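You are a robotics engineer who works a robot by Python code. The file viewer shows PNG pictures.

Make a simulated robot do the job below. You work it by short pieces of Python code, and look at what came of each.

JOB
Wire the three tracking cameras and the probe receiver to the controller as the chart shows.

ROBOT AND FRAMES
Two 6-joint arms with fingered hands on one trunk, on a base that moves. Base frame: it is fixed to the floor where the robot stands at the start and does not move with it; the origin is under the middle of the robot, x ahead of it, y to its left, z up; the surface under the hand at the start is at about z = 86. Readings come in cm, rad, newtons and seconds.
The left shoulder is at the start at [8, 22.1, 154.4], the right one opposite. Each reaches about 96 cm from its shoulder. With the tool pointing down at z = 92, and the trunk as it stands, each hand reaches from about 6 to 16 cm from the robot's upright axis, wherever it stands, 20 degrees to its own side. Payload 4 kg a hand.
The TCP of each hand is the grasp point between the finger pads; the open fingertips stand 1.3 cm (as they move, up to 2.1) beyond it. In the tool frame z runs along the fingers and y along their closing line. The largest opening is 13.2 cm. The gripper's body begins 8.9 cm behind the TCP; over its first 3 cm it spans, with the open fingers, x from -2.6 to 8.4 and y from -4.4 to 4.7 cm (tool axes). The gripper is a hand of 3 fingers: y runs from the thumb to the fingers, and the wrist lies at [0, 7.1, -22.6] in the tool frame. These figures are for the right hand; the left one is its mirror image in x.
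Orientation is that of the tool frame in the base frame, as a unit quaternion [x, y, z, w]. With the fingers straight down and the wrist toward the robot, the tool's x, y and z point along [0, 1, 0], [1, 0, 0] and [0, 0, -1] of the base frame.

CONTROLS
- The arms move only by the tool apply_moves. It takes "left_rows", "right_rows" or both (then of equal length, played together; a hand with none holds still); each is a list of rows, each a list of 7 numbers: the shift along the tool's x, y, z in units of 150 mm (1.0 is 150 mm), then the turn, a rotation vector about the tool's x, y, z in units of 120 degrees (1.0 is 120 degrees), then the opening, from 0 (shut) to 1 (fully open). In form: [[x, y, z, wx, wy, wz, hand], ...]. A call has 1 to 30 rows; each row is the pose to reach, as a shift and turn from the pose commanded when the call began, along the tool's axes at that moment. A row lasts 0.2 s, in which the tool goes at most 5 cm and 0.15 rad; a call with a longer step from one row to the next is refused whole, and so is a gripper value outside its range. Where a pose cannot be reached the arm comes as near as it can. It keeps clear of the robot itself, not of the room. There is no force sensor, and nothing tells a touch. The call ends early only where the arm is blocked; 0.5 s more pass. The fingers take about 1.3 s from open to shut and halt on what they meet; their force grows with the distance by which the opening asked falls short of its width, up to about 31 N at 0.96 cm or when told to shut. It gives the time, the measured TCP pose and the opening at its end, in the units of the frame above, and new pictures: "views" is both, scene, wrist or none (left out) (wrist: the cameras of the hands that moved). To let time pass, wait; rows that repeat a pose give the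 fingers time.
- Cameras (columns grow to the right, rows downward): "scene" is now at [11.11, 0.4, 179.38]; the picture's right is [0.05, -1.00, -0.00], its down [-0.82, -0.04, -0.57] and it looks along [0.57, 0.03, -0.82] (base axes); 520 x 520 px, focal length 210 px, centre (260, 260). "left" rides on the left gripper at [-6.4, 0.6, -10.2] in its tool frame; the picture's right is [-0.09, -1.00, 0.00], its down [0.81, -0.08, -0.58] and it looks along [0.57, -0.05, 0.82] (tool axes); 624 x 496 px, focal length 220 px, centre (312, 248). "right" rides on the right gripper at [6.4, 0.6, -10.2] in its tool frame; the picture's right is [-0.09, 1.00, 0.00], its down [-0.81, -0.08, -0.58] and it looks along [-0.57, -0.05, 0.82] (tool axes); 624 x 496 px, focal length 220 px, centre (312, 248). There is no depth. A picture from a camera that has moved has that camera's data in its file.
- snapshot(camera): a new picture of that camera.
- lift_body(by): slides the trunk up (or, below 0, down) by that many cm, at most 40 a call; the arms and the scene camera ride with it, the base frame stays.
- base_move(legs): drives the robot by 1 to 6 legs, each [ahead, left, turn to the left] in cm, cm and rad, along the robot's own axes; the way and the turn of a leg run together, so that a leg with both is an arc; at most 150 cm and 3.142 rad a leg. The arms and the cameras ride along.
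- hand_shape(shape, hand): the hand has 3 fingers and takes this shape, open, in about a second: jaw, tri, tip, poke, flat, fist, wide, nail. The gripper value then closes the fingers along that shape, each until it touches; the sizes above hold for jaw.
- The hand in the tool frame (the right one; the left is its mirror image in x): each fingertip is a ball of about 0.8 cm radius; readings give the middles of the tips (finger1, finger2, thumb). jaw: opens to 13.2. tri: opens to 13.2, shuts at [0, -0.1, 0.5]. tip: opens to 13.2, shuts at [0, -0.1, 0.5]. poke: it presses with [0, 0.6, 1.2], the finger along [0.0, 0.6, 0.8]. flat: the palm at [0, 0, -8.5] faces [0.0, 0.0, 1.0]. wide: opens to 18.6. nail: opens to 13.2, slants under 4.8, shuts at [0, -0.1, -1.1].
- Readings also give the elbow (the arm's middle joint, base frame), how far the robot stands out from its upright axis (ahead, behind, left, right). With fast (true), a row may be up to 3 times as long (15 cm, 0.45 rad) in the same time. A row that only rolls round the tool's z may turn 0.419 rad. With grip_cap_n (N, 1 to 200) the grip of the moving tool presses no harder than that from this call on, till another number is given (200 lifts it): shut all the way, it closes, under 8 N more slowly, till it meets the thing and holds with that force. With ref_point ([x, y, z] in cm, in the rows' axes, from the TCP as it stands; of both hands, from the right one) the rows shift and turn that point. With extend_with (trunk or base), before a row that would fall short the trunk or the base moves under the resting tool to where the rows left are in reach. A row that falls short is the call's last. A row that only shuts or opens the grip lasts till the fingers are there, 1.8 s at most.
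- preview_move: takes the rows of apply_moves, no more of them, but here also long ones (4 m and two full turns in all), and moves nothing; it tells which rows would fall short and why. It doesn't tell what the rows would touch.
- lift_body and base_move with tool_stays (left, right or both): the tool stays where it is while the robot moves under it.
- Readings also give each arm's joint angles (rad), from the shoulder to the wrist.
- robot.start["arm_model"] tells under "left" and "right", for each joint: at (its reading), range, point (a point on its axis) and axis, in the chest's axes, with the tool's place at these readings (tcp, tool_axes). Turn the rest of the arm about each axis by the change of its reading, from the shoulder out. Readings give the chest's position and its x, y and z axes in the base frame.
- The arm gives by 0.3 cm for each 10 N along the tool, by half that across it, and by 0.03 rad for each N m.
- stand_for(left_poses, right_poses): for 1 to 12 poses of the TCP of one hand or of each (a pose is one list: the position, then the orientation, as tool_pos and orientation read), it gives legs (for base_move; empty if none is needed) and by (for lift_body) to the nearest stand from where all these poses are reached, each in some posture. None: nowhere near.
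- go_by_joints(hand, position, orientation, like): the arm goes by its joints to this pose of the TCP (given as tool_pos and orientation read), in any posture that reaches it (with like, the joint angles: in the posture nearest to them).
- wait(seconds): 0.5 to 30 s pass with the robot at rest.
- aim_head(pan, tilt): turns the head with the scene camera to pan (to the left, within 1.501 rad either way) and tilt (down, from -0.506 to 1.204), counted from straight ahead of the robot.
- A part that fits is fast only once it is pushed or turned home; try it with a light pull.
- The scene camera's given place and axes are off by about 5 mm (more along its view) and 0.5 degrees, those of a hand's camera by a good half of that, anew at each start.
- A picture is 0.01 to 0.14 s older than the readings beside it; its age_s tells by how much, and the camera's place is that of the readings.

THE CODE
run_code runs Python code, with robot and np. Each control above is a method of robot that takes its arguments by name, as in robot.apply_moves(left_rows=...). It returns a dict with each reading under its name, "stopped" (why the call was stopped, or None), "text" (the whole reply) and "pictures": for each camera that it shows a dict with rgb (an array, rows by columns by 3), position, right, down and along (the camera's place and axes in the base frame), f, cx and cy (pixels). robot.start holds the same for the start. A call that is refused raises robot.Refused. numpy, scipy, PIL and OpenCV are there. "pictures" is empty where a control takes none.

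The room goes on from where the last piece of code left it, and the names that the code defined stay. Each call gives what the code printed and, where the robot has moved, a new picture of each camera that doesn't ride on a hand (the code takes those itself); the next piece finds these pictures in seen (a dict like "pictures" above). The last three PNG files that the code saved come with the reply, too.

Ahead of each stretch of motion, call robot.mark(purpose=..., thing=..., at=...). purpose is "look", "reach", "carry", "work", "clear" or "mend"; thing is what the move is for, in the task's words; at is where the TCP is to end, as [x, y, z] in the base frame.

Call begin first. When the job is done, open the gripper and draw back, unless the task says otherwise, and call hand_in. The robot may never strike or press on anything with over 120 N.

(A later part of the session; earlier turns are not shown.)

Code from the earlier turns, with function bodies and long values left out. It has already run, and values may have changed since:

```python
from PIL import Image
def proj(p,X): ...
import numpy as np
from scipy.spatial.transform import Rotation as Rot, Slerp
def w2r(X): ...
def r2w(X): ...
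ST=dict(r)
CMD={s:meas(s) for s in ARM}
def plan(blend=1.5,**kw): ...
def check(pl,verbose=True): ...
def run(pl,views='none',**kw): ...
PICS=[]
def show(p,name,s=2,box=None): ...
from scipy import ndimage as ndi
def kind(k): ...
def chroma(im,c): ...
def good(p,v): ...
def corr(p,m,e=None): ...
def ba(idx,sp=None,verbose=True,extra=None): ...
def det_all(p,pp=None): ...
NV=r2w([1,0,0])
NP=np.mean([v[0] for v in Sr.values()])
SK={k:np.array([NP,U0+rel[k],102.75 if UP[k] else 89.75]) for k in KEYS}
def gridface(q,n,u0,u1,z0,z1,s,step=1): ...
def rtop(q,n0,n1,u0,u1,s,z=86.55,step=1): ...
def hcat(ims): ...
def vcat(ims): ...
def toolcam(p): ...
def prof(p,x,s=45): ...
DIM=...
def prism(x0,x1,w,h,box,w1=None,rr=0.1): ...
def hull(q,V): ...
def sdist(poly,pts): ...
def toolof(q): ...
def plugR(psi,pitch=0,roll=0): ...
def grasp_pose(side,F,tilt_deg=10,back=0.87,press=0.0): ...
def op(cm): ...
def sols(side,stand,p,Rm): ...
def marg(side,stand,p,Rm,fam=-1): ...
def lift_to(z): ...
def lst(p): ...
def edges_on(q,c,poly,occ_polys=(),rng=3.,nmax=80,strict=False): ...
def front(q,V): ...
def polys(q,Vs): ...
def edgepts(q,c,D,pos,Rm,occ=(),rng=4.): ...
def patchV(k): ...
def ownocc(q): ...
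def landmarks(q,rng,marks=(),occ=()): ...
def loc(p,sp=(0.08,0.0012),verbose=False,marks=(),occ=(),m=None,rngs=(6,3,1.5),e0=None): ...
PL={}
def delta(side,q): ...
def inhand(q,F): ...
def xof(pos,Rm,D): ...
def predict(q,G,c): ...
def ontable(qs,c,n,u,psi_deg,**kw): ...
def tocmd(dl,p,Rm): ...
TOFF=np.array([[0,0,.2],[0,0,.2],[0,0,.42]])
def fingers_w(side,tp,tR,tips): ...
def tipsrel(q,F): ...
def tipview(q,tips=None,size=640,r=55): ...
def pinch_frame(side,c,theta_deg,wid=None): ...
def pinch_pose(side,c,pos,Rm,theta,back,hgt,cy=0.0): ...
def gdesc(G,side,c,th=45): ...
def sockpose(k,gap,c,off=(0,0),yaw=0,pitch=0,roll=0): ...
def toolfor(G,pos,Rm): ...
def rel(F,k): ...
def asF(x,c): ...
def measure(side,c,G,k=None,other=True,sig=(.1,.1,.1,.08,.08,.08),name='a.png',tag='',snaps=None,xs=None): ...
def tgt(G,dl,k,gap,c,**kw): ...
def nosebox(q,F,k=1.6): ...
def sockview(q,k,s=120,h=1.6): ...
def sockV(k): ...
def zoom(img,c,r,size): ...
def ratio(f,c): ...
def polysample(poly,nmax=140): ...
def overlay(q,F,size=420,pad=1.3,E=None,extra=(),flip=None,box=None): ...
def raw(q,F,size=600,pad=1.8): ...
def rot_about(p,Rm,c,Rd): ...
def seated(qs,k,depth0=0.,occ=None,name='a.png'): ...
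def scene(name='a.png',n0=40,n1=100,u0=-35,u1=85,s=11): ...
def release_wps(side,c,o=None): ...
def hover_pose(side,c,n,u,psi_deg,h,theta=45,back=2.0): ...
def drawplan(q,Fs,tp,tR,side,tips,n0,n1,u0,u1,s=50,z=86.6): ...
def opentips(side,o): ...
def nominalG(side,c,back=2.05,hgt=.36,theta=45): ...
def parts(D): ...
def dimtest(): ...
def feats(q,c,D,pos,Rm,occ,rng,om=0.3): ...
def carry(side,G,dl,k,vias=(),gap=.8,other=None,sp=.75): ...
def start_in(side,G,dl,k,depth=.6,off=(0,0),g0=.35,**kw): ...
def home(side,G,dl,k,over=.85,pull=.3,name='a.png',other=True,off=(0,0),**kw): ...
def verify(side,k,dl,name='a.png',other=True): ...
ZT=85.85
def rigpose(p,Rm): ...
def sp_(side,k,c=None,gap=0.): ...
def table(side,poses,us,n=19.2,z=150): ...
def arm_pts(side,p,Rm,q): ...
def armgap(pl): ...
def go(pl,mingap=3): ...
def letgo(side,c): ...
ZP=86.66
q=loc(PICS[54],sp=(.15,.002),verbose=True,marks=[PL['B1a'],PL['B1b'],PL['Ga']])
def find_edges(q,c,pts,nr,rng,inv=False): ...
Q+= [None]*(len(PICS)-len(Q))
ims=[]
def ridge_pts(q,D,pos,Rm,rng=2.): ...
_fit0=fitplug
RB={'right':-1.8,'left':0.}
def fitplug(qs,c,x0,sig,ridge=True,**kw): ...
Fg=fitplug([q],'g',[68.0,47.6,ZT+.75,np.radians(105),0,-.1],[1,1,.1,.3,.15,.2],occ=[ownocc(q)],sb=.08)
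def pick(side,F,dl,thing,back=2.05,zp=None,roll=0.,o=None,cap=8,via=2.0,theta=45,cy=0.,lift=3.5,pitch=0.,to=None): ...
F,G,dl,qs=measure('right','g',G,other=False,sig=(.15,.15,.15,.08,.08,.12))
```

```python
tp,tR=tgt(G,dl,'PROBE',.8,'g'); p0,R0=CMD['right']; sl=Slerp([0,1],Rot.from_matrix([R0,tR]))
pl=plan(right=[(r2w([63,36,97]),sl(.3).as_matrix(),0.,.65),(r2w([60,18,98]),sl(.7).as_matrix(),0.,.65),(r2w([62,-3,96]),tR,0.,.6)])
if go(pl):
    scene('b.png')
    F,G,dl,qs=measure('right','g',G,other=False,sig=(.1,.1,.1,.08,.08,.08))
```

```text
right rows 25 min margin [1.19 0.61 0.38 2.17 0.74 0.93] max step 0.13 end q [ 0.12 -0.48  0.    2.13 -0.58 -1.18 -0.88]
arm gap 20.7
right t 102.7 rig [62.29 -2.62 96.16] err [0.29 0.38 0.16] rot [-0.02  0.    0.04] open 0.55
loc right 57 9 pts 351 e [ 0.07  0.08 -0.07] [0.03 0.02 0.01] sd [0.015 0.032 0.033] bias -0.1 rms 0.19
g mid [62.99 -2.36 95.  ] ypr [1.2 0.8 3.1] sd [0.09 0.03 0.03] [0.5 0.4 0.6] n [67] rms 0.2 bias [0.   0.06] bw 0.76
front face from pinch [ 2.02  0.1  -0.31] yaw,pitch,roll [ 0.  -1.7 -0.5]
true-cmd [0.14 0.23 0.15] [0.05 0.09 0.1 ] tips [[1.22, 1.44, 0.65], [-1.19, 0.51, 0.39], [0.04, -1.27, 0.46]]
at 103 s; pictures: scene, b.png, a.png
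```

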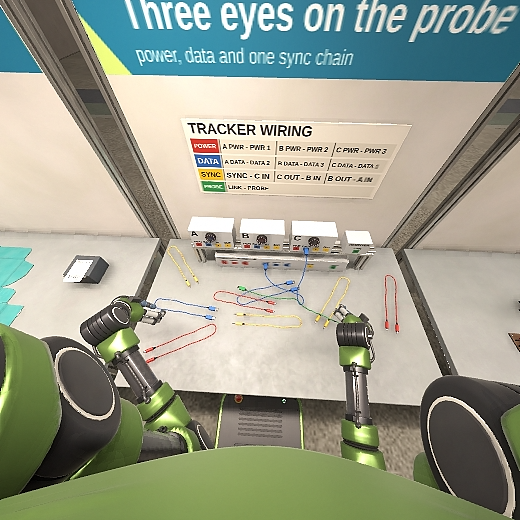

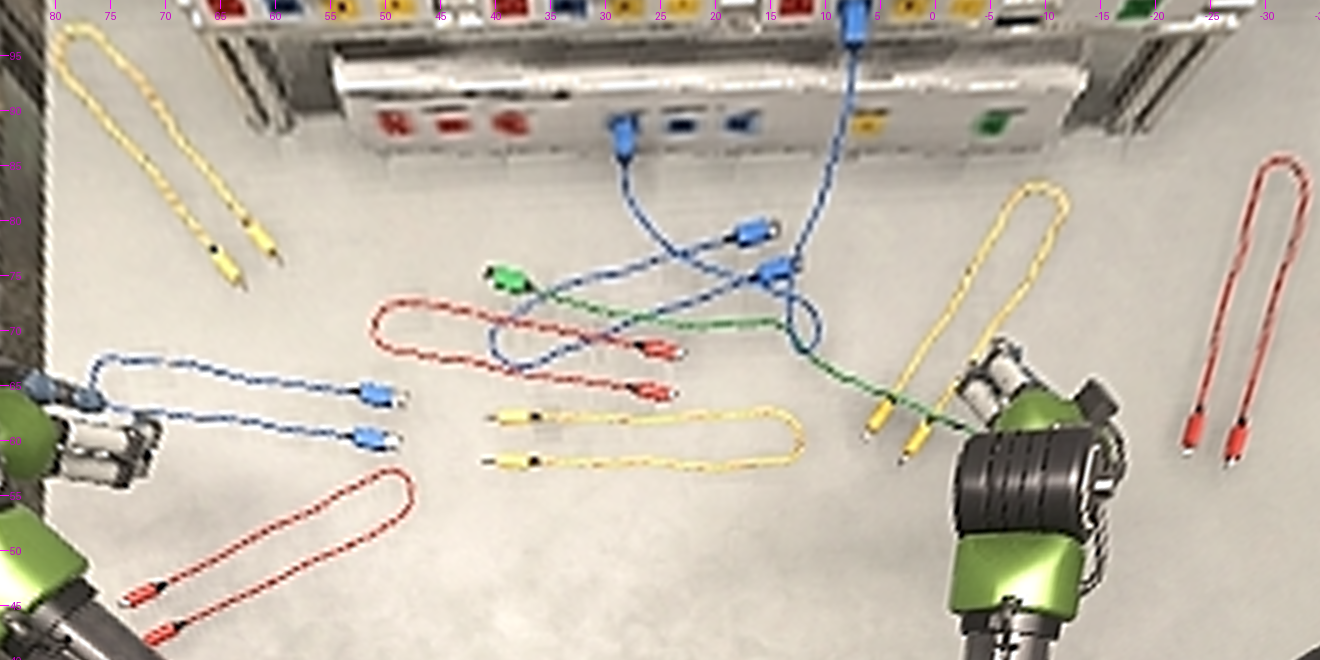

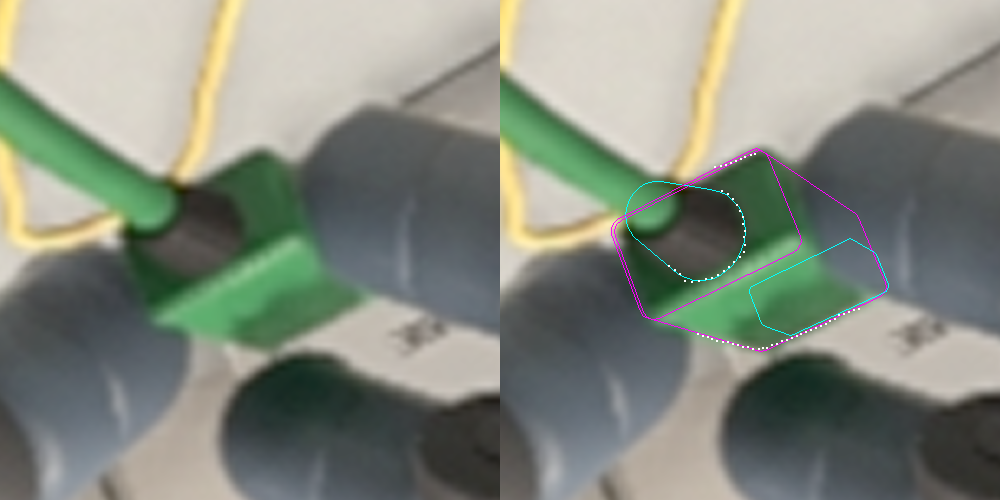

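```python
r=carry('right',G,dl,'PROBE')
if r: F,G,dl,qs=measure('right','g',G,'PROBE',other=False,sig=(.06,.08,.08,.06,.06,.08)); hcat([sockview(qs[0],'PROBE',160)]).save('b.png')
```

```text
right rows 10 min margin [1.76 0.7  0.46 2.17 0.8  2.13] max step 0.11 end q [ 0.06  0.08  0.    1.47 -0.69 -1.15 -0.75]
right t 105.3 rig [82.7  -4.39 90.83] err [ 0.36 -0.05  0.05] rot [ 0.05 -0.05 -0.11] open 0.45
loc right 58 4 pts 110 e [ 0.08  0.09 -0.06] [-0.13  0.02 -0.01] sd [0.008 0.021 0.021] bias 0.09 rms 0.18
g mid [83.51 -4.01 89.5 ] ypr [-0.5 -4.7 -1.5] sd [0.06 0.02 0.02] [0.7 0.4 0.6] n [55] rms 0.17 bias [0.   0.03] bw 0.74
tip-socket [-0.62 -0.25 -0.44] ypr [-0.5 -4.7 -1.5]
front face from pinch [ 1.99  0.11 -0.52] yaw,pitch,roll [-0.4 -6.6 -2. ]
true-cmd [ 0.34 -0.01 -0.01] [-0.02 -0.09 -0.1 ] tips [[1.22, 1.44, 0.65], [-1.19, 0.51, 0.39], [0.0, -1.31, 0.52]]
at 105 s; pictures: scene, a.png, b.png
```

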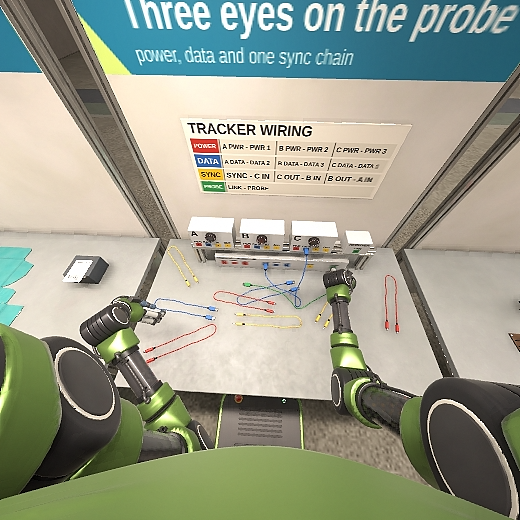

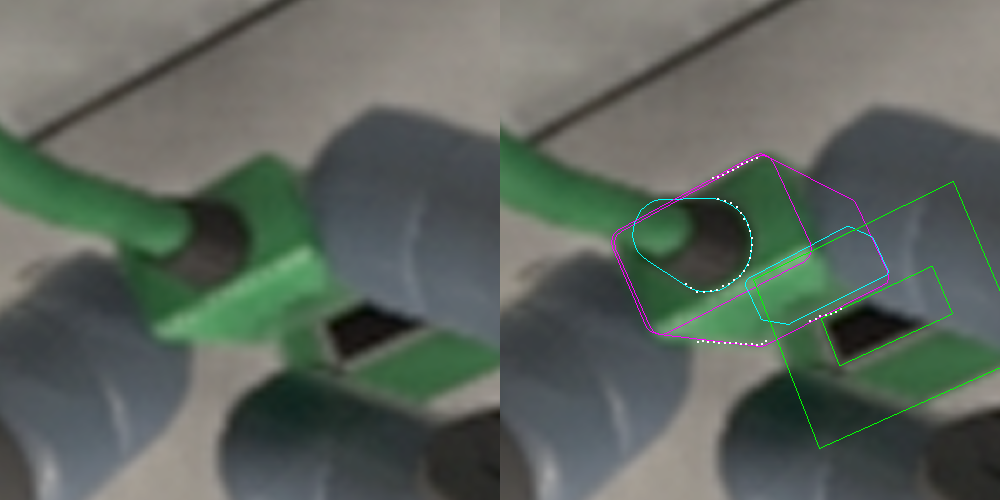

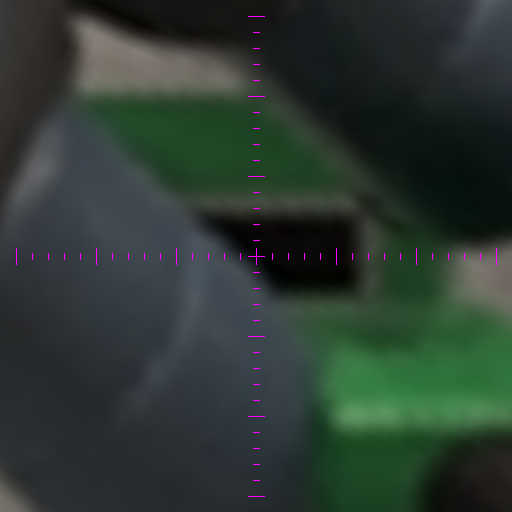

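```python
show(qs[0],'a.png'); scene('b.png'); print(qs[0]['LM'][0][0],[(l[0],len(l[2])) for l in qs[0]['LM']])
```

```text
C IN [('C IN', 6), ('C OUT', 42), ('SYNC', 56), ('PROBE', 6)]
at 105 s; pictures: a.png, b.png
```

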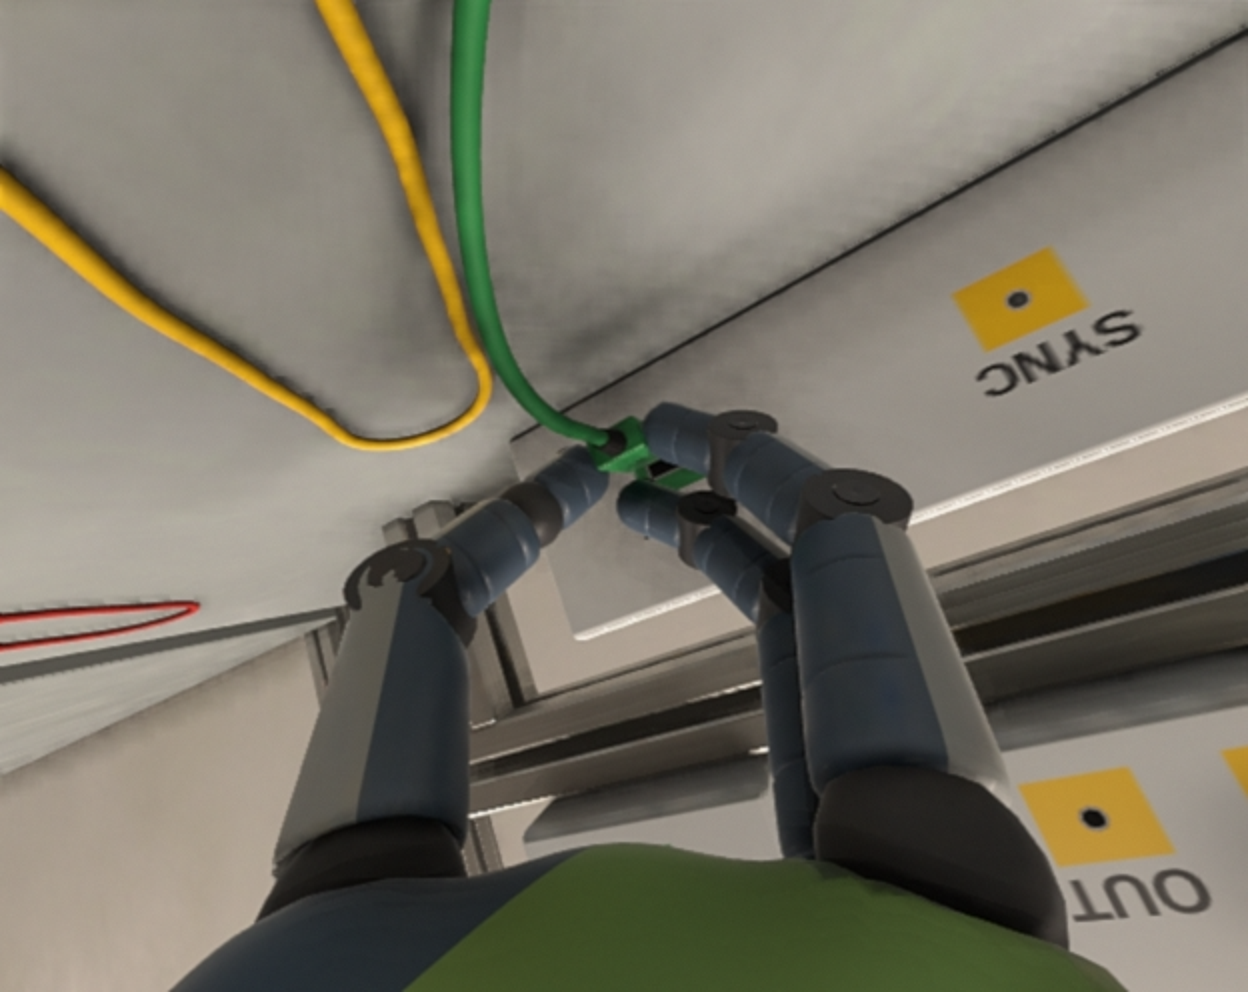

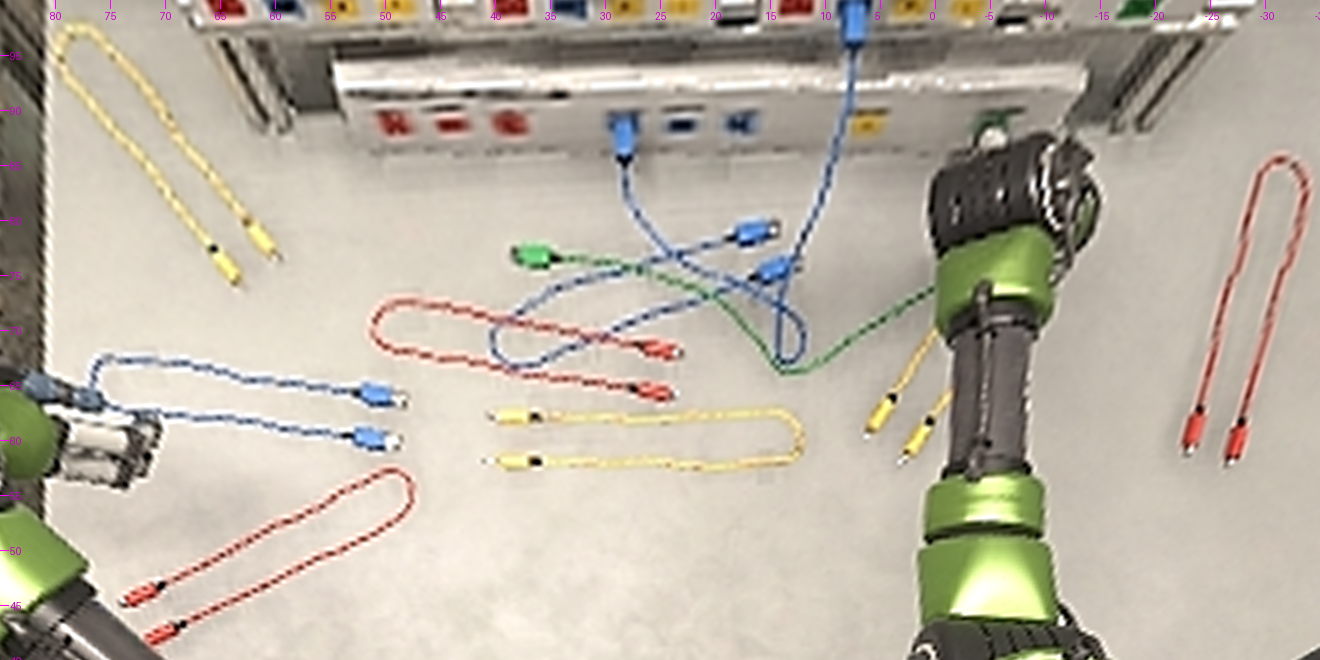

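```python
def edges_on(q,c,poly,occ_polys=(),rng=3.,nmax=80,strict=False):
    cache=q['_cache']; key='ch'+c
    if key not in cache: cache[key]=chroma(q['rgb'],c)
    ch=cache[key]
    e=np.roll(poly,-1,0)-poly; l=np.linalg.norm(e,axis=1)+1e-9; cs=np.r_[0,np.cumsum(l)]; s=np.arange(0,cs[-1]-1e-3,max(1.,cs[-1]/nmax)); i=np.searchsorted(cs,s,'right')-1
    pts=poly[i]+e[i]*((s-cs[i])/l[i])[:,None]; nr=np.c_[e[i,1],-e[i,0]]/l[i,None]
    keep=(pts[:,0]>4)&(pts[:,0]<ch.shape[1]-4)&(pts[:,1]>4)&(pts[:,1]<ch.shape[0]-4)
    if len(poly)==4: keep&=np.minimum(s-cs[i],cs[i+1]-s)>1.5
    for o in occ_polys: keep&=sdist(o,pts)>1.2
    pts,nr=pts[keep],nr[keep]
    if not len(pts): return np.zeros((0,2))
    t=np.arange(-rng-3,rng+3.01,.25); xy=pts[:,None]+t[None,:,None]*nr[:,None]-.5; co=[xy[...,1],xy[...,0]]
    pr=ndi.map_coordinates(ch,co,order=1,mode='nearest'); out=[]
    if strict:
        if 'gray' not in cache: f=q['rgb'].astype(np.float32); cache['gray']=np.where(f[...,0]>=f[...,2]-3,f.min(2),0)
        gr=ndi.map_coordinates(cache['gray'],co,order=1,mode='nearest')
    w=8 if q['cam']=='right' else 6
    for k in range(len(pts)):
        v=pr[k]; g=np.r_[np.zeros(3),v[:-6]-v[6:],np.zeros(3)]
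        vo=np.r_[v[w:],np.full(w,v[-1])]; vi=np.r_[np.full(w,v[0]),v[:-w]]
        ok=(abs(t)<=rng)&(vo<({'g':14,'b':0.45*vi+5,'r':25,'y':38}[c] if not strict else {'g':14,'b':14,'r':25,'y':32}[c]))&(vi-vo>(16 if c=='g' else 22))
        if strict: ok&=np.r_[gr[k][w:],np.full(w,gr[k][-1])]>55
        cand=np.where(ok)[0]
        if not len(cand): continue
        j=cand[np.argmax(g[cand])]; mid=(vi[j]+vo[j])/2
        z=[m for m in range(max(j-w,0),min(j+w,len(v)-1)) if v[m]>=mid>v[m+1]]
        if not z: continue
        m=min(z,key=lambda m:abs(m-j)); out.append(pts[k]+nr[k]*(t[m]+.25*(v[m]-mid)/(v[m]-v[m+1])))
    return np.array(out).reshape(-1,2)
def align(side,G,dl,k,gap=.4,off=(0,0),**kw):
    a_=tgt(G,dl,k,gap,kind(k),off=off,**kw); return run(plan(blend=.5,**{side:[(*a_,0.,.2)]}))
align('right',G,dl,'PROBE',pitch=np.radians(-1))
F,G,dl,qs=measure('right','g',G,'PROBE',other=False,sig=(.05,.06,.06,.04,.05,.05)); hcat([sockview(qs[0],'PROBE',160)]).save('b.png')
```

```text
right t 106.5 rig [82.87 -4.18 91.07] err [ 0.4  -0.04  0.07] rot [-0.09  0.08 -0.24] open 0.45
loc right 60 5 pts 147 e [ 0.01  0.19 -0.01] [-0.06 -0.04  0.1 ] sd [0.007 0.018 0.015] bias 0.09 rms 0.17
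g mid [83.69 -3.79 89.78] ypr [-1.1 -2.1  0.6] sd [0.05 0.02 0.01] [0.8 0.4 0.6] n [52] rms 0.1 bias [0.   0.07] bw 0.75
tip-socket [-0.43 -0.06 -0.05] ypr [-1.1 -2.1  0.6]
front face from pinch [ 1.97  0.05 -0.55] yaw,pitch,roll [-1.5 -7.5 -1.4]
true-cmd [ 0.33  0.   -0.  ] [-0.07 -0.02 -0.07] tips [[1.22, 1.44, 0.65], [-1.19, 0.51, 0.39], [0.0, -1.31, 0.52]]
at 106 s; pictures: scene, a.png, b.png
```

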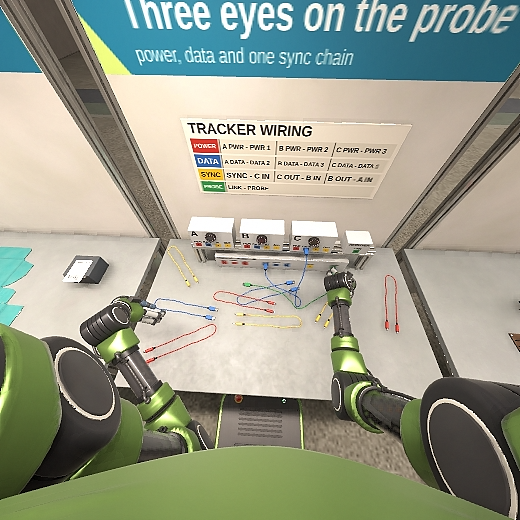

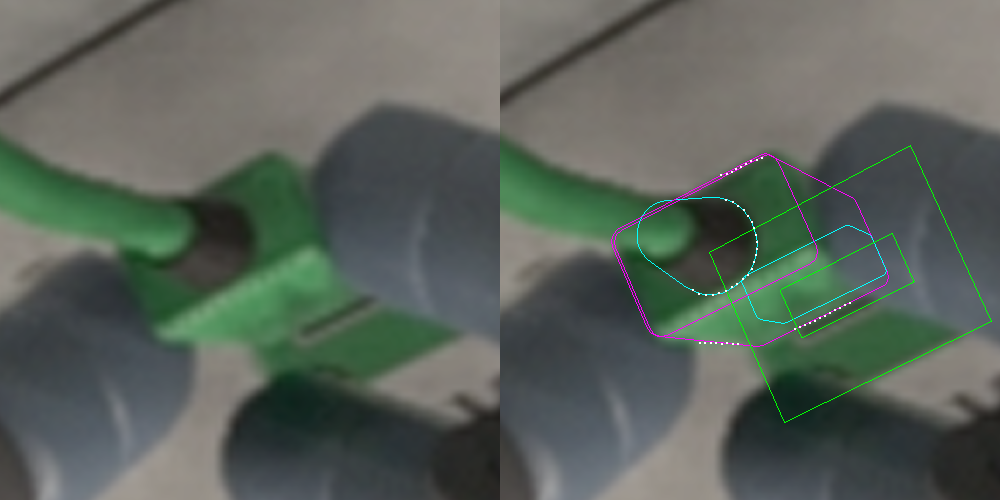

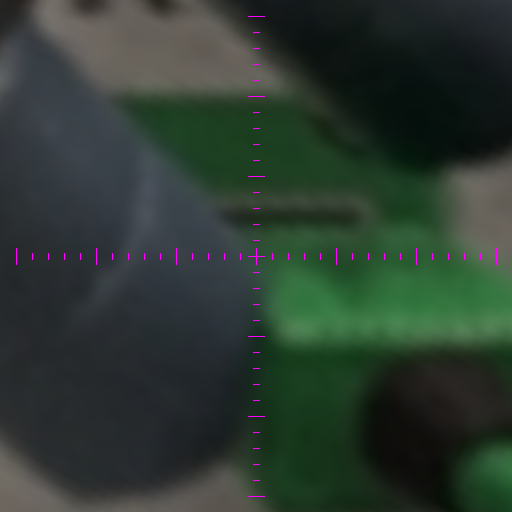

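```python
r=start_in('right',G,dl,'PROBE',depth=.55,pitch=np.radians(-1.5),g0=.3)
F,G2,dl2,qs=measure('right','g',G,'PROBE',other=False,sig=(.08,.06,.06,.04,.05,.05)); print('lag',w2r(dl2[0]-dl[0]))
```

```text
right t 108.1 rig [83.41 -4.17 91.1 ] err [-0.03 -0.03  0.08] rot [ 0.1   0.15 -0.28] open 0.53
loc right 61 5 pts 134 e [ 0.08  0.29 -0.03] [-0.14  0.07 -0.04] sd [0.008 0.019 0.019] bias 0.12 rms 0.18
g mid [84.38 -3.83 89.85] ypr [-0.8 -1.1 -1.9] sd [0.07 0.04 0.03] [1.5 1.2 0.7] n [36] rms 0.12 bias [0.   0.04] bw 0.74
tip-socket [ 0.27 -0.08  0.05] ypr [-0.8 -1.1 -1.9]
front face from pinch [ 1.98  0.02 -0.49] yaw,pitch,roll [-2.  -6.9 -3.6]
true-cmd [ 0.05 -0.03 -0.  ] [ 0.07  0.21 -0.33] tips [[1.22, 1.44, 0.65], [-1.21, 0.37, 0.35], [-0.02, -1.22, 0.36]]
lag [-0.283 -0.036  0.001]
at 108 s; pictures: scene, a.png
```

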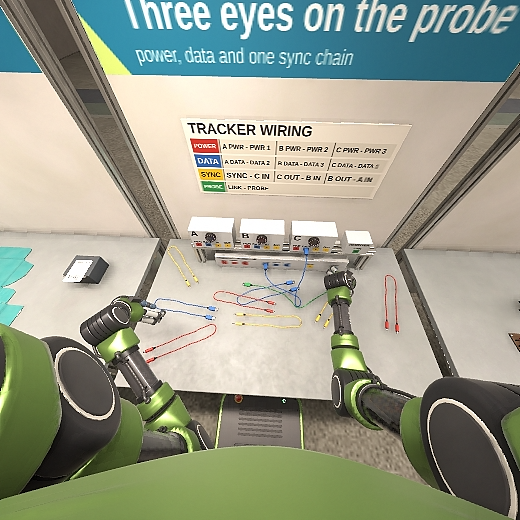

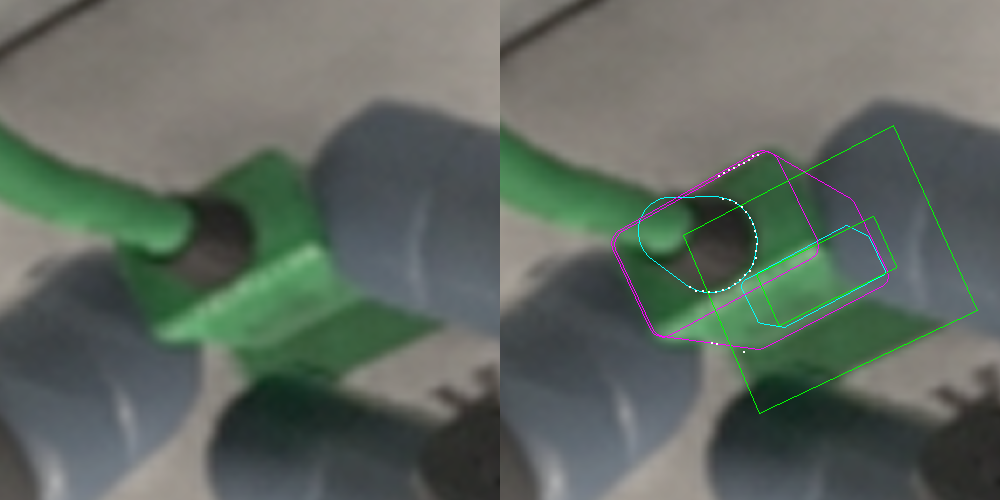

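```python
p0,R0=CMD['right']
r=run({'right':[(p0+NV*d,R0,0.) for d in (0.05,.2,.4)]},grip_cap_n=13)
F,G2,dl2,qs=measure('right','g',G,'PROBE',other=False,sig=(.08,.06,.06,.04,.05,.05)); print('lag',w2r(dl2[0]-dl[0]))
```

```text
right t 109.1 rig [83.6  -4.1  90.99] err [-0.24  0.04 -0.03] rot [ 0.1   0.15 -0.28] open 0.42
loc right 62 5 pts 129 e [0.16 0.13 0.05] [-0.2   0.01 -0.06] sd [0.007 0.019 0.016] bias 0.12 rms 0.18
g mid [84.52 -3.79 89.81] ypr [-1.  -3.  -1.9] sd [0.07 0.04 0.04] [1.7 1.8 0.7] n [34] rms 0.13 bias [0.   0.02] bw 0.76
tip-socket [ 0.4  -0.05 -0.06] ypr [-1.  -3.  -1.9]
front face from pinch [ 1.98  0.06 -0.56] yaw,pitch,roll [-2.2 -8.6 -3.5]
true-cmd [-0.22 -0.03 -0.01] [ 0.05  0.36 -0.45] tips [[1.22, 1.44, 0.65], [-1.19, -0.09, 0.19], [-0.03, -1.12, 0.41]]
lag [-0.552 -0.033 -0.007]
at 109 s; pictures: scene, a.png
```

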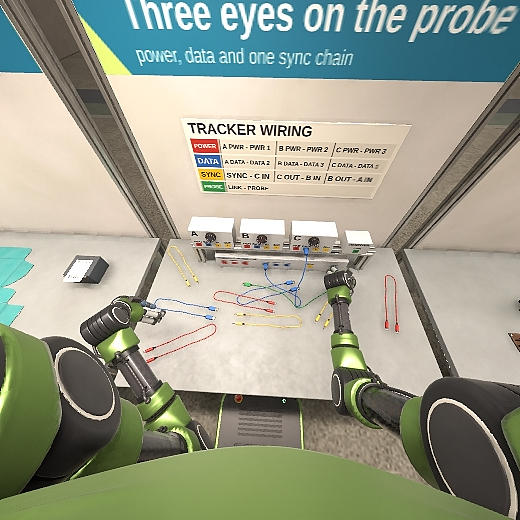

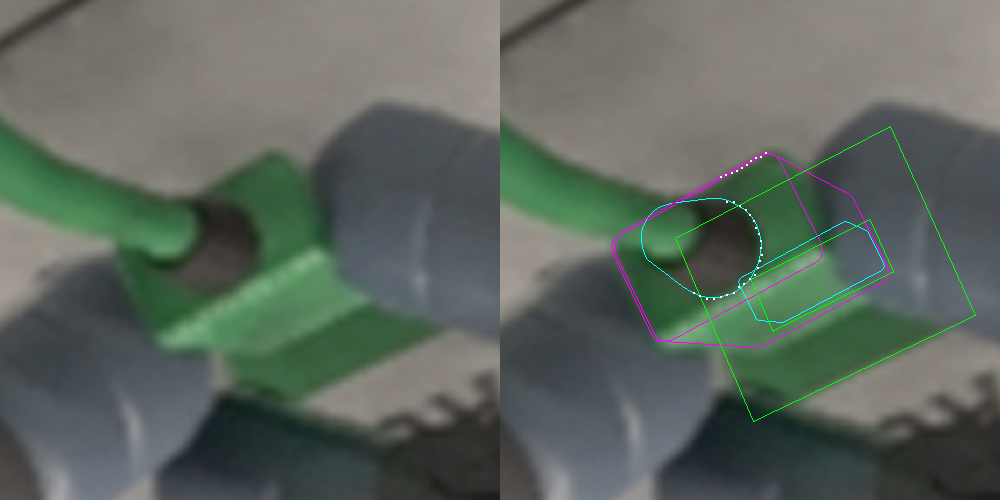

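```python
import inspect
F,G2,dl2,qs=measure('right','g',G,'PROBE',other=False)
print('lag',w2r(dl2[0]-dl[0]).round(2),np.degrees(w2r(Rot.from_matrix(dl2[1]@dl[1].T).as_rotvec())).round(2))
show(qs[0],'b.png',2)
sockview(qs[0],'PROBE',s=220,h=1.6).save('c.png')
```

```text
loc right 63 5 pts 133 e [0.16 0.14 0.05] [-0.21  0.01 -0.09] sd [0.007 0.022 0.016] bias 0.12 rms 0.21
g mid [84.51 -3.79 89.81] ypr [-1.4 -3.7 -2. ] sd [0.09 0.07 0.07] [3.  2.5 0.9] n [33] rms 0.11 bias [0.   0.03] bw 0.74
tip-socket [ 0.39 -0.07 -0.09] ypr [-1.4 -3.7 -2. ]
front face from pinch [ 1.96  0.05 -0.59] yaw,pitch,roll [-2.6 -9.3 -3.6]
true-cmd [-0.22 -0.03 -0.01] [ 0.04  0.35 -0.48] tips [[1.22, 1.44, 0.65], [-1.19, -0.09, 0.19], [-0.03, -1.12, 0.41]]
lag [-0.55 -0.03 -0.01] [ 0.11  0.38 -0.41]
at 109 s; pictures: a.png, b.png, c.png
```

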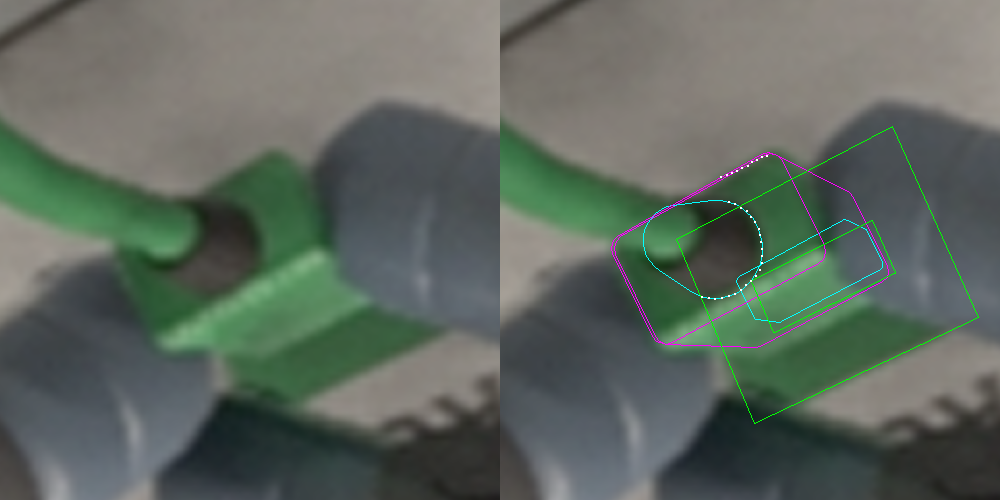

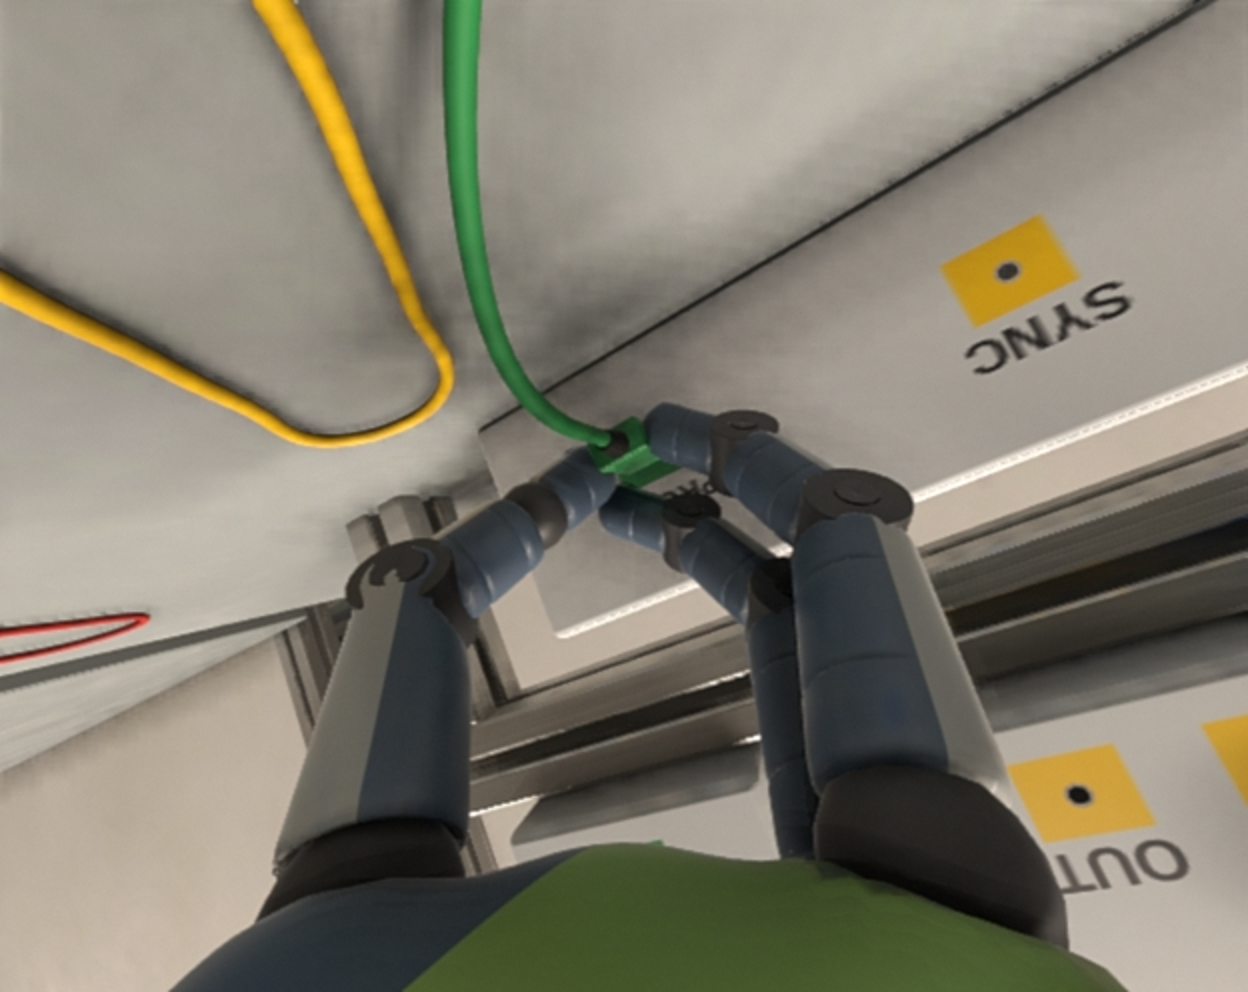

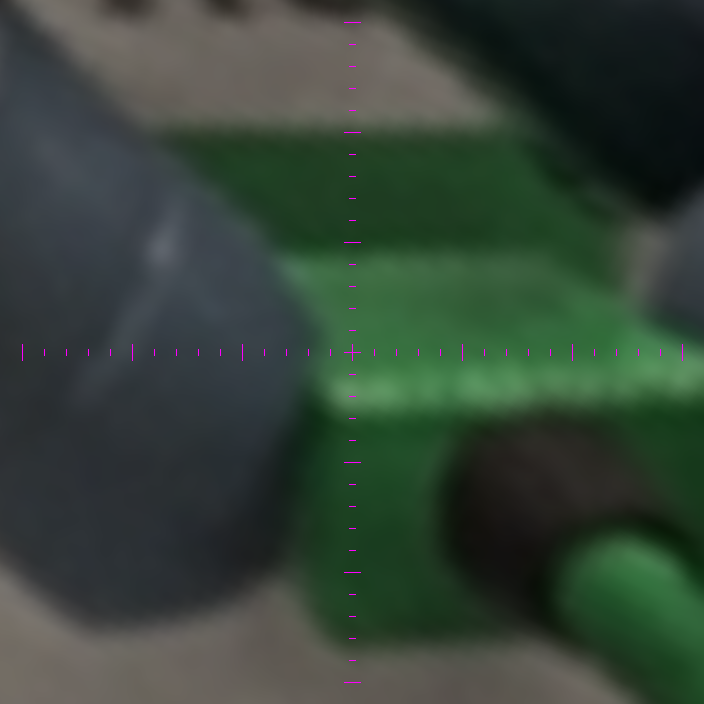

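```python
q=qs[0]; print(tipsrel(q,F).round(2))
tp,tR=toolof(q); T_=(np.array(q['st']['right_fingertips'])+TOFF)@tR.T+tp
print(np.array([w2r(t) for t in T_]).round(2)-[NP,0,0])
for V in fingers_w('right',tp,tR,np.array(q['st']['right_fingertips'])):
    print(np.round(max(w2r(v)[0] for v in V)-NP,2),end=' ')
print()
for i in range(56,len(PICS)):
    p=PICS[i]; print(i,p['cam'],p['tag'],p['st']['time_s'],p['st']['right_fingertips'],w2r(p['st']['right_tool_pos']).round(2) if 'right_tool_pos' in p['st'] else '')
print([k for k in ST])
```

```text
[[-1.97  1.42  0.29]
 [-1.4  -1.02  1.74]
 [-1.9  -1.43  0.26]]
[[-2.446 -2.35  90.08 ]
 [-1.836 -4.75  91.57 ]
 [-2.436 -5.2   90.15 ]]
-1.59 -2.39 -4.55 -0.98 -1.78 -3.94 -1.55 -3.18 -6.08 
56 scene  102.7 [[1.22, 1.44, 0.65], [-1.19, 0.51, 0.39], [0.04, -1.27, 0.46]] [62.29 -2.62 96.16]
57 right  102.7 [[1.22, 1.44, 0.65], [-1.19, 0.51, 0.39], [0.04, -1.27, 0.46]] [62.29 -2.62 96.16]
58 right  105.3 [[1.22, 1.44, 0.65], [-1.19, 0.51, 0.39], [0.0, -1.31, 0.52]] [82.7  -4.39 90.83]
59 scene  105.3 [[1.22, 1.44, 0.65], [-1.19, 0.51, 0.39], [0.0, -1.31, 0.52]] [82.7  -4.39 90.83]
60 right  106.5 [[1.22, 1.44, 0.65], [-1.19, 0.51, 0.39], [0.0, -1.31, 0.52]] [82.87 -4.18 91.07]
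61 right  108.1 [[1.22, 1.44, 0.65], [-1.21, 0.37, 0.35], [-0.02, -1.22, 0.36]] [83.41 -4.17 91.1 ]
62 right  109.1 [[1.22, 1.44, 0.65], [-1.19, -0.09, 0.19], [-0.03, -1.12, 0.41]] [83.6  -4.1  90.99]
63 right  109.1 [[1.22, 1.44, 0.65], [-1.19, -0.09, 0.19], [-0.03, -1.12, 0.41]] [83.6  -4.1  90.99]
['stopped', 'text', 'time_s', 'left_tool_pos', 'left_orientation', 'left_opening', 'left_shape', 'left_fingertips', 'left_joint angles', 'left_elbow', 'right_tool_pos', 'right_orientation', 'right_opening', 'right_shape', 'right_fingertips', 'right_joint angles', 'right_elbow', 'trunk travel left (down, up)', 'robot x, y, heading', 'stands out', 'chest position', 'chest axes', 'head pan, tilt', 'pictures', "left joints allow a turn about the tool's z of", "right joints allow a turn about the tool's z of", 'taken']
at 109 s; pictures: none, as the robot has not moved
```

```python
ims=[]
for i in (58,60,61,63):
    q=loc(PICS[i],sp=(.15,.002))
    c_=w2r(q['position'])-SK['PROBE']; tp,tR=toolof(q)
    print(i,'cam',c_.round(2),'tcp',(w2r(tp)-SK['PROBE']).round(3))
    im=sockview(q,'PROBE',s=150,h=1.6); a=np.asarray(im).astype(float); ims.append(Image.fromarray((255*(np.clip(a/170,0,1))**.8).astype(np.uint8)))
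vcat([hcat(ims[:2]),hcat(ims[2:])]).save('a.png')
ims=[]
for i in (58,60,61,63):
    ims.append(zoom((255*(PICS[i]['rgb']/255.)**.7).astype(np.uint8),np.array([314,228.]),32,480))
vcat([hcat(ims[:2]),hcat(ims[2:])]).save('b.png')
```

```text
58 cam [-15.11   3.13   3.55] tcp [-3.732 -0.575  1.017]
60 cam [-15.17   3.19   3.15] tcp [-3.615 -0.367  1.246]
61 cam [-14.54   3.     3.08] tcp [-2.924 -0.396  1.271]
63 cam [-14.4    3.04   3.1 ] tcp [-2.796 -0.391  1.264]
at 109 s; pictures: a.png, b.png
```

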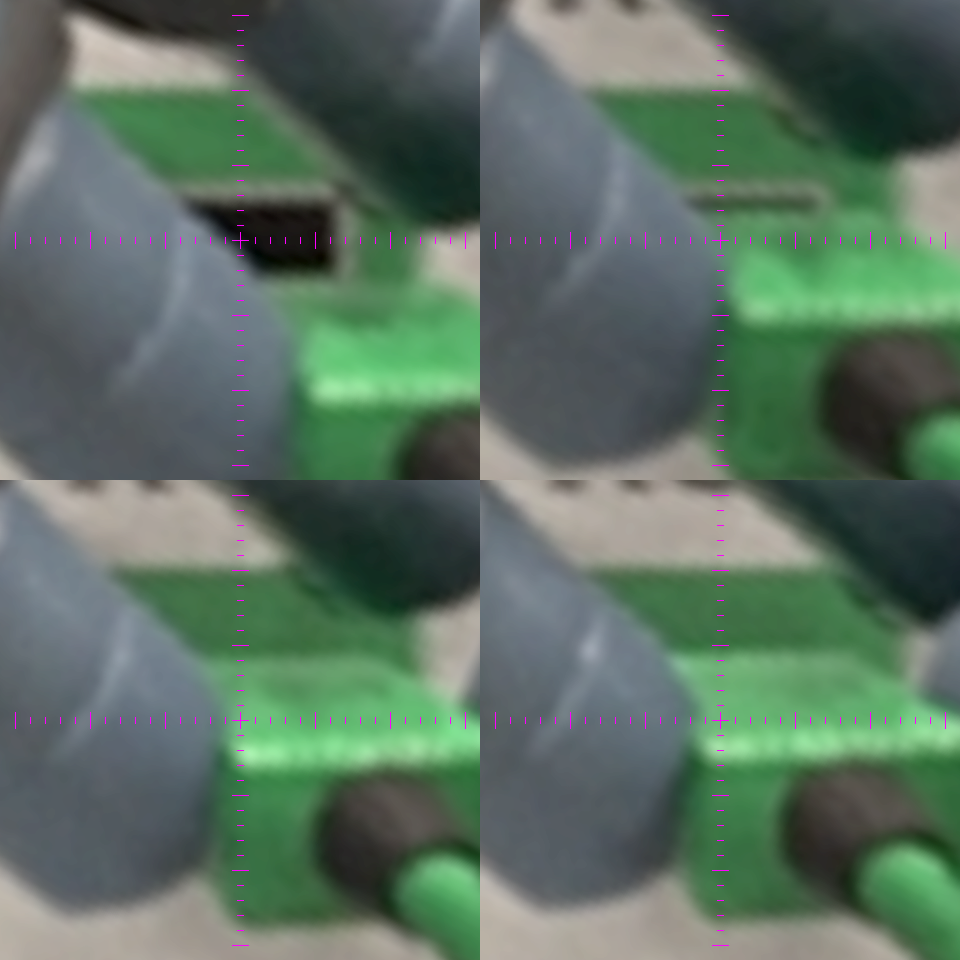

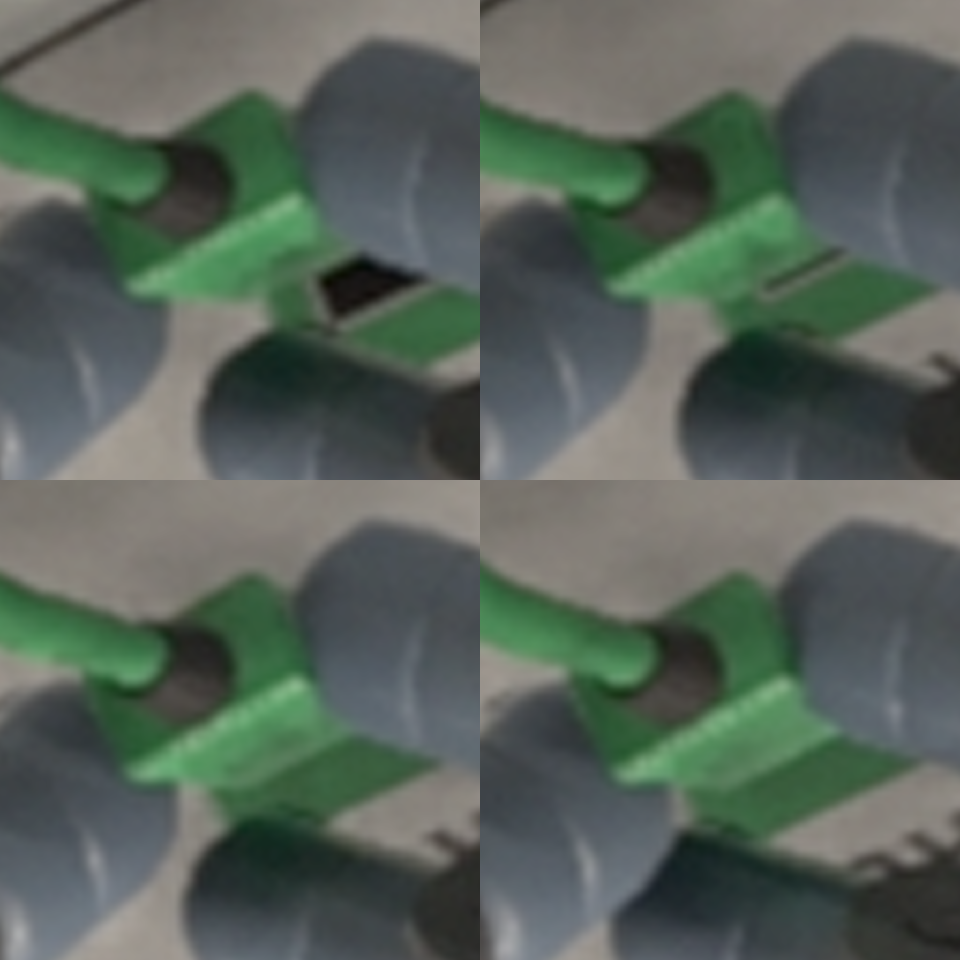

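```python
p0,R0=CMD['right']
robot.mark(purpose='work',thing='green plug into PROBE',at=lst(p0+r2w([0,0,-.2])))
run({'right':[(p0+r2w([0,0,-.1]),R0,0.),(p0+r2w([0,0,-.2]),R0,0.)]})
F,G2,dl2,qs=measure('right','g',G,'PROBE',other=False)
print('lag',w2r(dl2[0]-dl[0]).round(2),np.degrees(w2r(Rot.from_matrix(dl2[1]@dl[1].T).as_rotvec())).round(2))
q=qs[0]; print((w2r(toolof(q)[0])-SK['PROBE']).round(3))
def gam(im,top=170): return Image.fromarray((255*(np.clip(np.asarray(im).astype(float)/top,0,1))**.8).astype(np.uint8))
hcat([gam(sockview(loc(PICS[63],sp=(.15,.002)),'PROBE',s=150)),gam(sockview(q,'PROBE',s=150))]).save('b.png')
```

```text
right t 109.7 rig [83.7  -4.14 90.92] err [-0.14  0.    0.1 ] rot [ 0.12  0.36 -0.27] open 0.45
loc right 64 4 pts 121 e [0.13 0.09 0.14] [-0.17 -0.01 -0.01] sd [0.008 0.019 0.017] bias 0.12 rms 0.2
g mid [84.55 -3.79 89.73] ypr [-1.1 -2.4 -1.5] sd [0.09 0.07 0.06] [2.9 2.5 0.9] n [34] rms 0.11 bias [0.   0.01] bw 0.76
tip-socket [ 0.44 -0.06 -0.12] ypr [-1.1 -2.4 -1.5]
front face from pinch [ 1.97  0.05 -0.55] yaw,pitch,roll [-2.4 -8.  -3.1]
true-cmd [-0.17 -0.03  0.11] [ 0.04  0.35 -0.36] tips [[1.22, 1.44, 0.65], [-1.19, -0.09, 0.19], [-0.03, -1.12, 0.41]]
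lag [-0.5  -0.04  0.11] [ 0.11  0.37 -0.28]
[-2.744 -0.397  1.183]
at 110 s; pictures: scene, a.png, b.png
```

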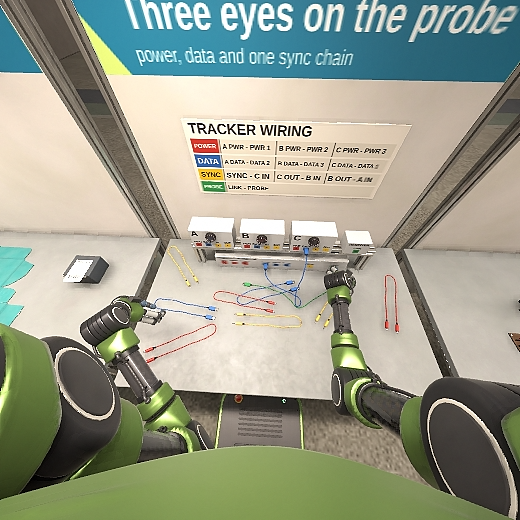

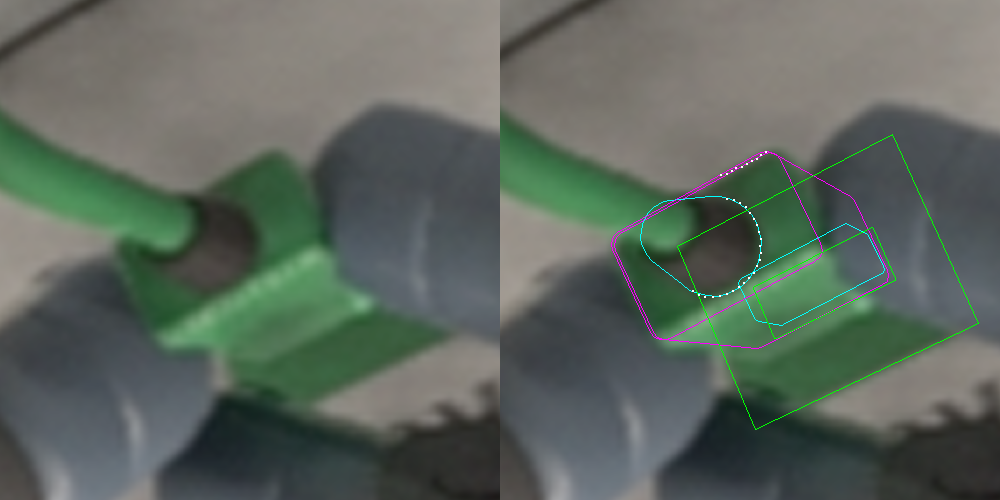

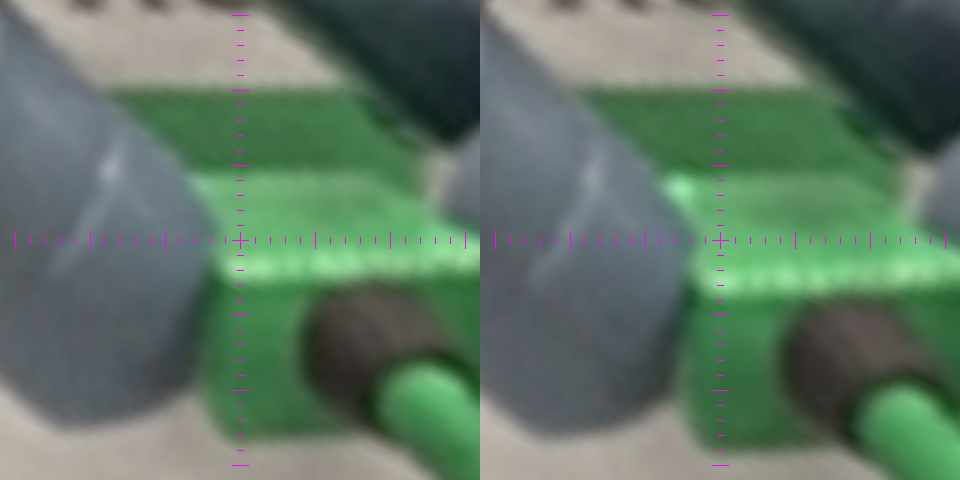

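```python
p1,R0=CMD['right']
robot.mark(purpose='work',thing='green plug into PROBE',at=lst(p1+r2w([-.8,0,.08])))
run({'right':[(p1+r2w([-.4,0,.04]),R0,0.),(p1+r2w([-.8,0,.08]),R0,0.)]})
F,G2,dl2,qs=measure('right','g',G,'PROBE',other=False)
print('lag',w2r(dl2[0]-dl[0]).round(2),np.degrees(w2r(Rot.from_matrix(dl2[1]@dl[1].T).as_rotvec())).round(2))
q=qs[0]; print((w2r(toolof(q)[0])-SK['PROBE']).round(3),(w2r(q['position'])-SK['PROBE']).round(2))
hcat([gam(sockview(loc(PICS[64],sp=(.15,.002)),'PROBE',s=150)),gam(sockview(q,'PROBE',s=150))]).save('b.png')
```

```text
right t 110.8 rig [83.43 -4.14 90.92] err [ 0.38 -0.    0.02] rot [ 0.22  0.09 -0.26] open 0.41
loc right 65 5 pts 137 e [ 0.12  0.14 -0.  ] [-0.07 -0.02 -0.06] sd [0.007 0.019 0.015] bias 0.14 rms 0.2
g mid [84.37 -3.81 89.76] ypr [-2.3 -0.6 -1.5] sd [0.09 0.06 0.05] [2.4 1.8 0.8] n [34] rms 0.13 bias [0.   0.02] bw 0.74
tip-socket [ 0.25 -0.12 -0.02] ypr [-2.3 -0.6 -1.5]
front face from pinch [ 1.97  0.01 -0.5 ] yaw,pitch,roll [-3.6 -6.6 -3.3]
true-cmd [ 0.44 -0.03  0.03] [ 0.08 -0.02 -0.32] tips [[1.22, 1.44, 0.65], [-1.14, 0.21, 0.35], [0.04, -1.16, 0.42]]
lag [ 0.11 -0.03  0.04] [ 0.15  0.01 -0.24]
[-2.935 -0.392  1.187] [-14.56   3.     2.95]
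at 111 s; pictures: scene, a.png, b.png
```

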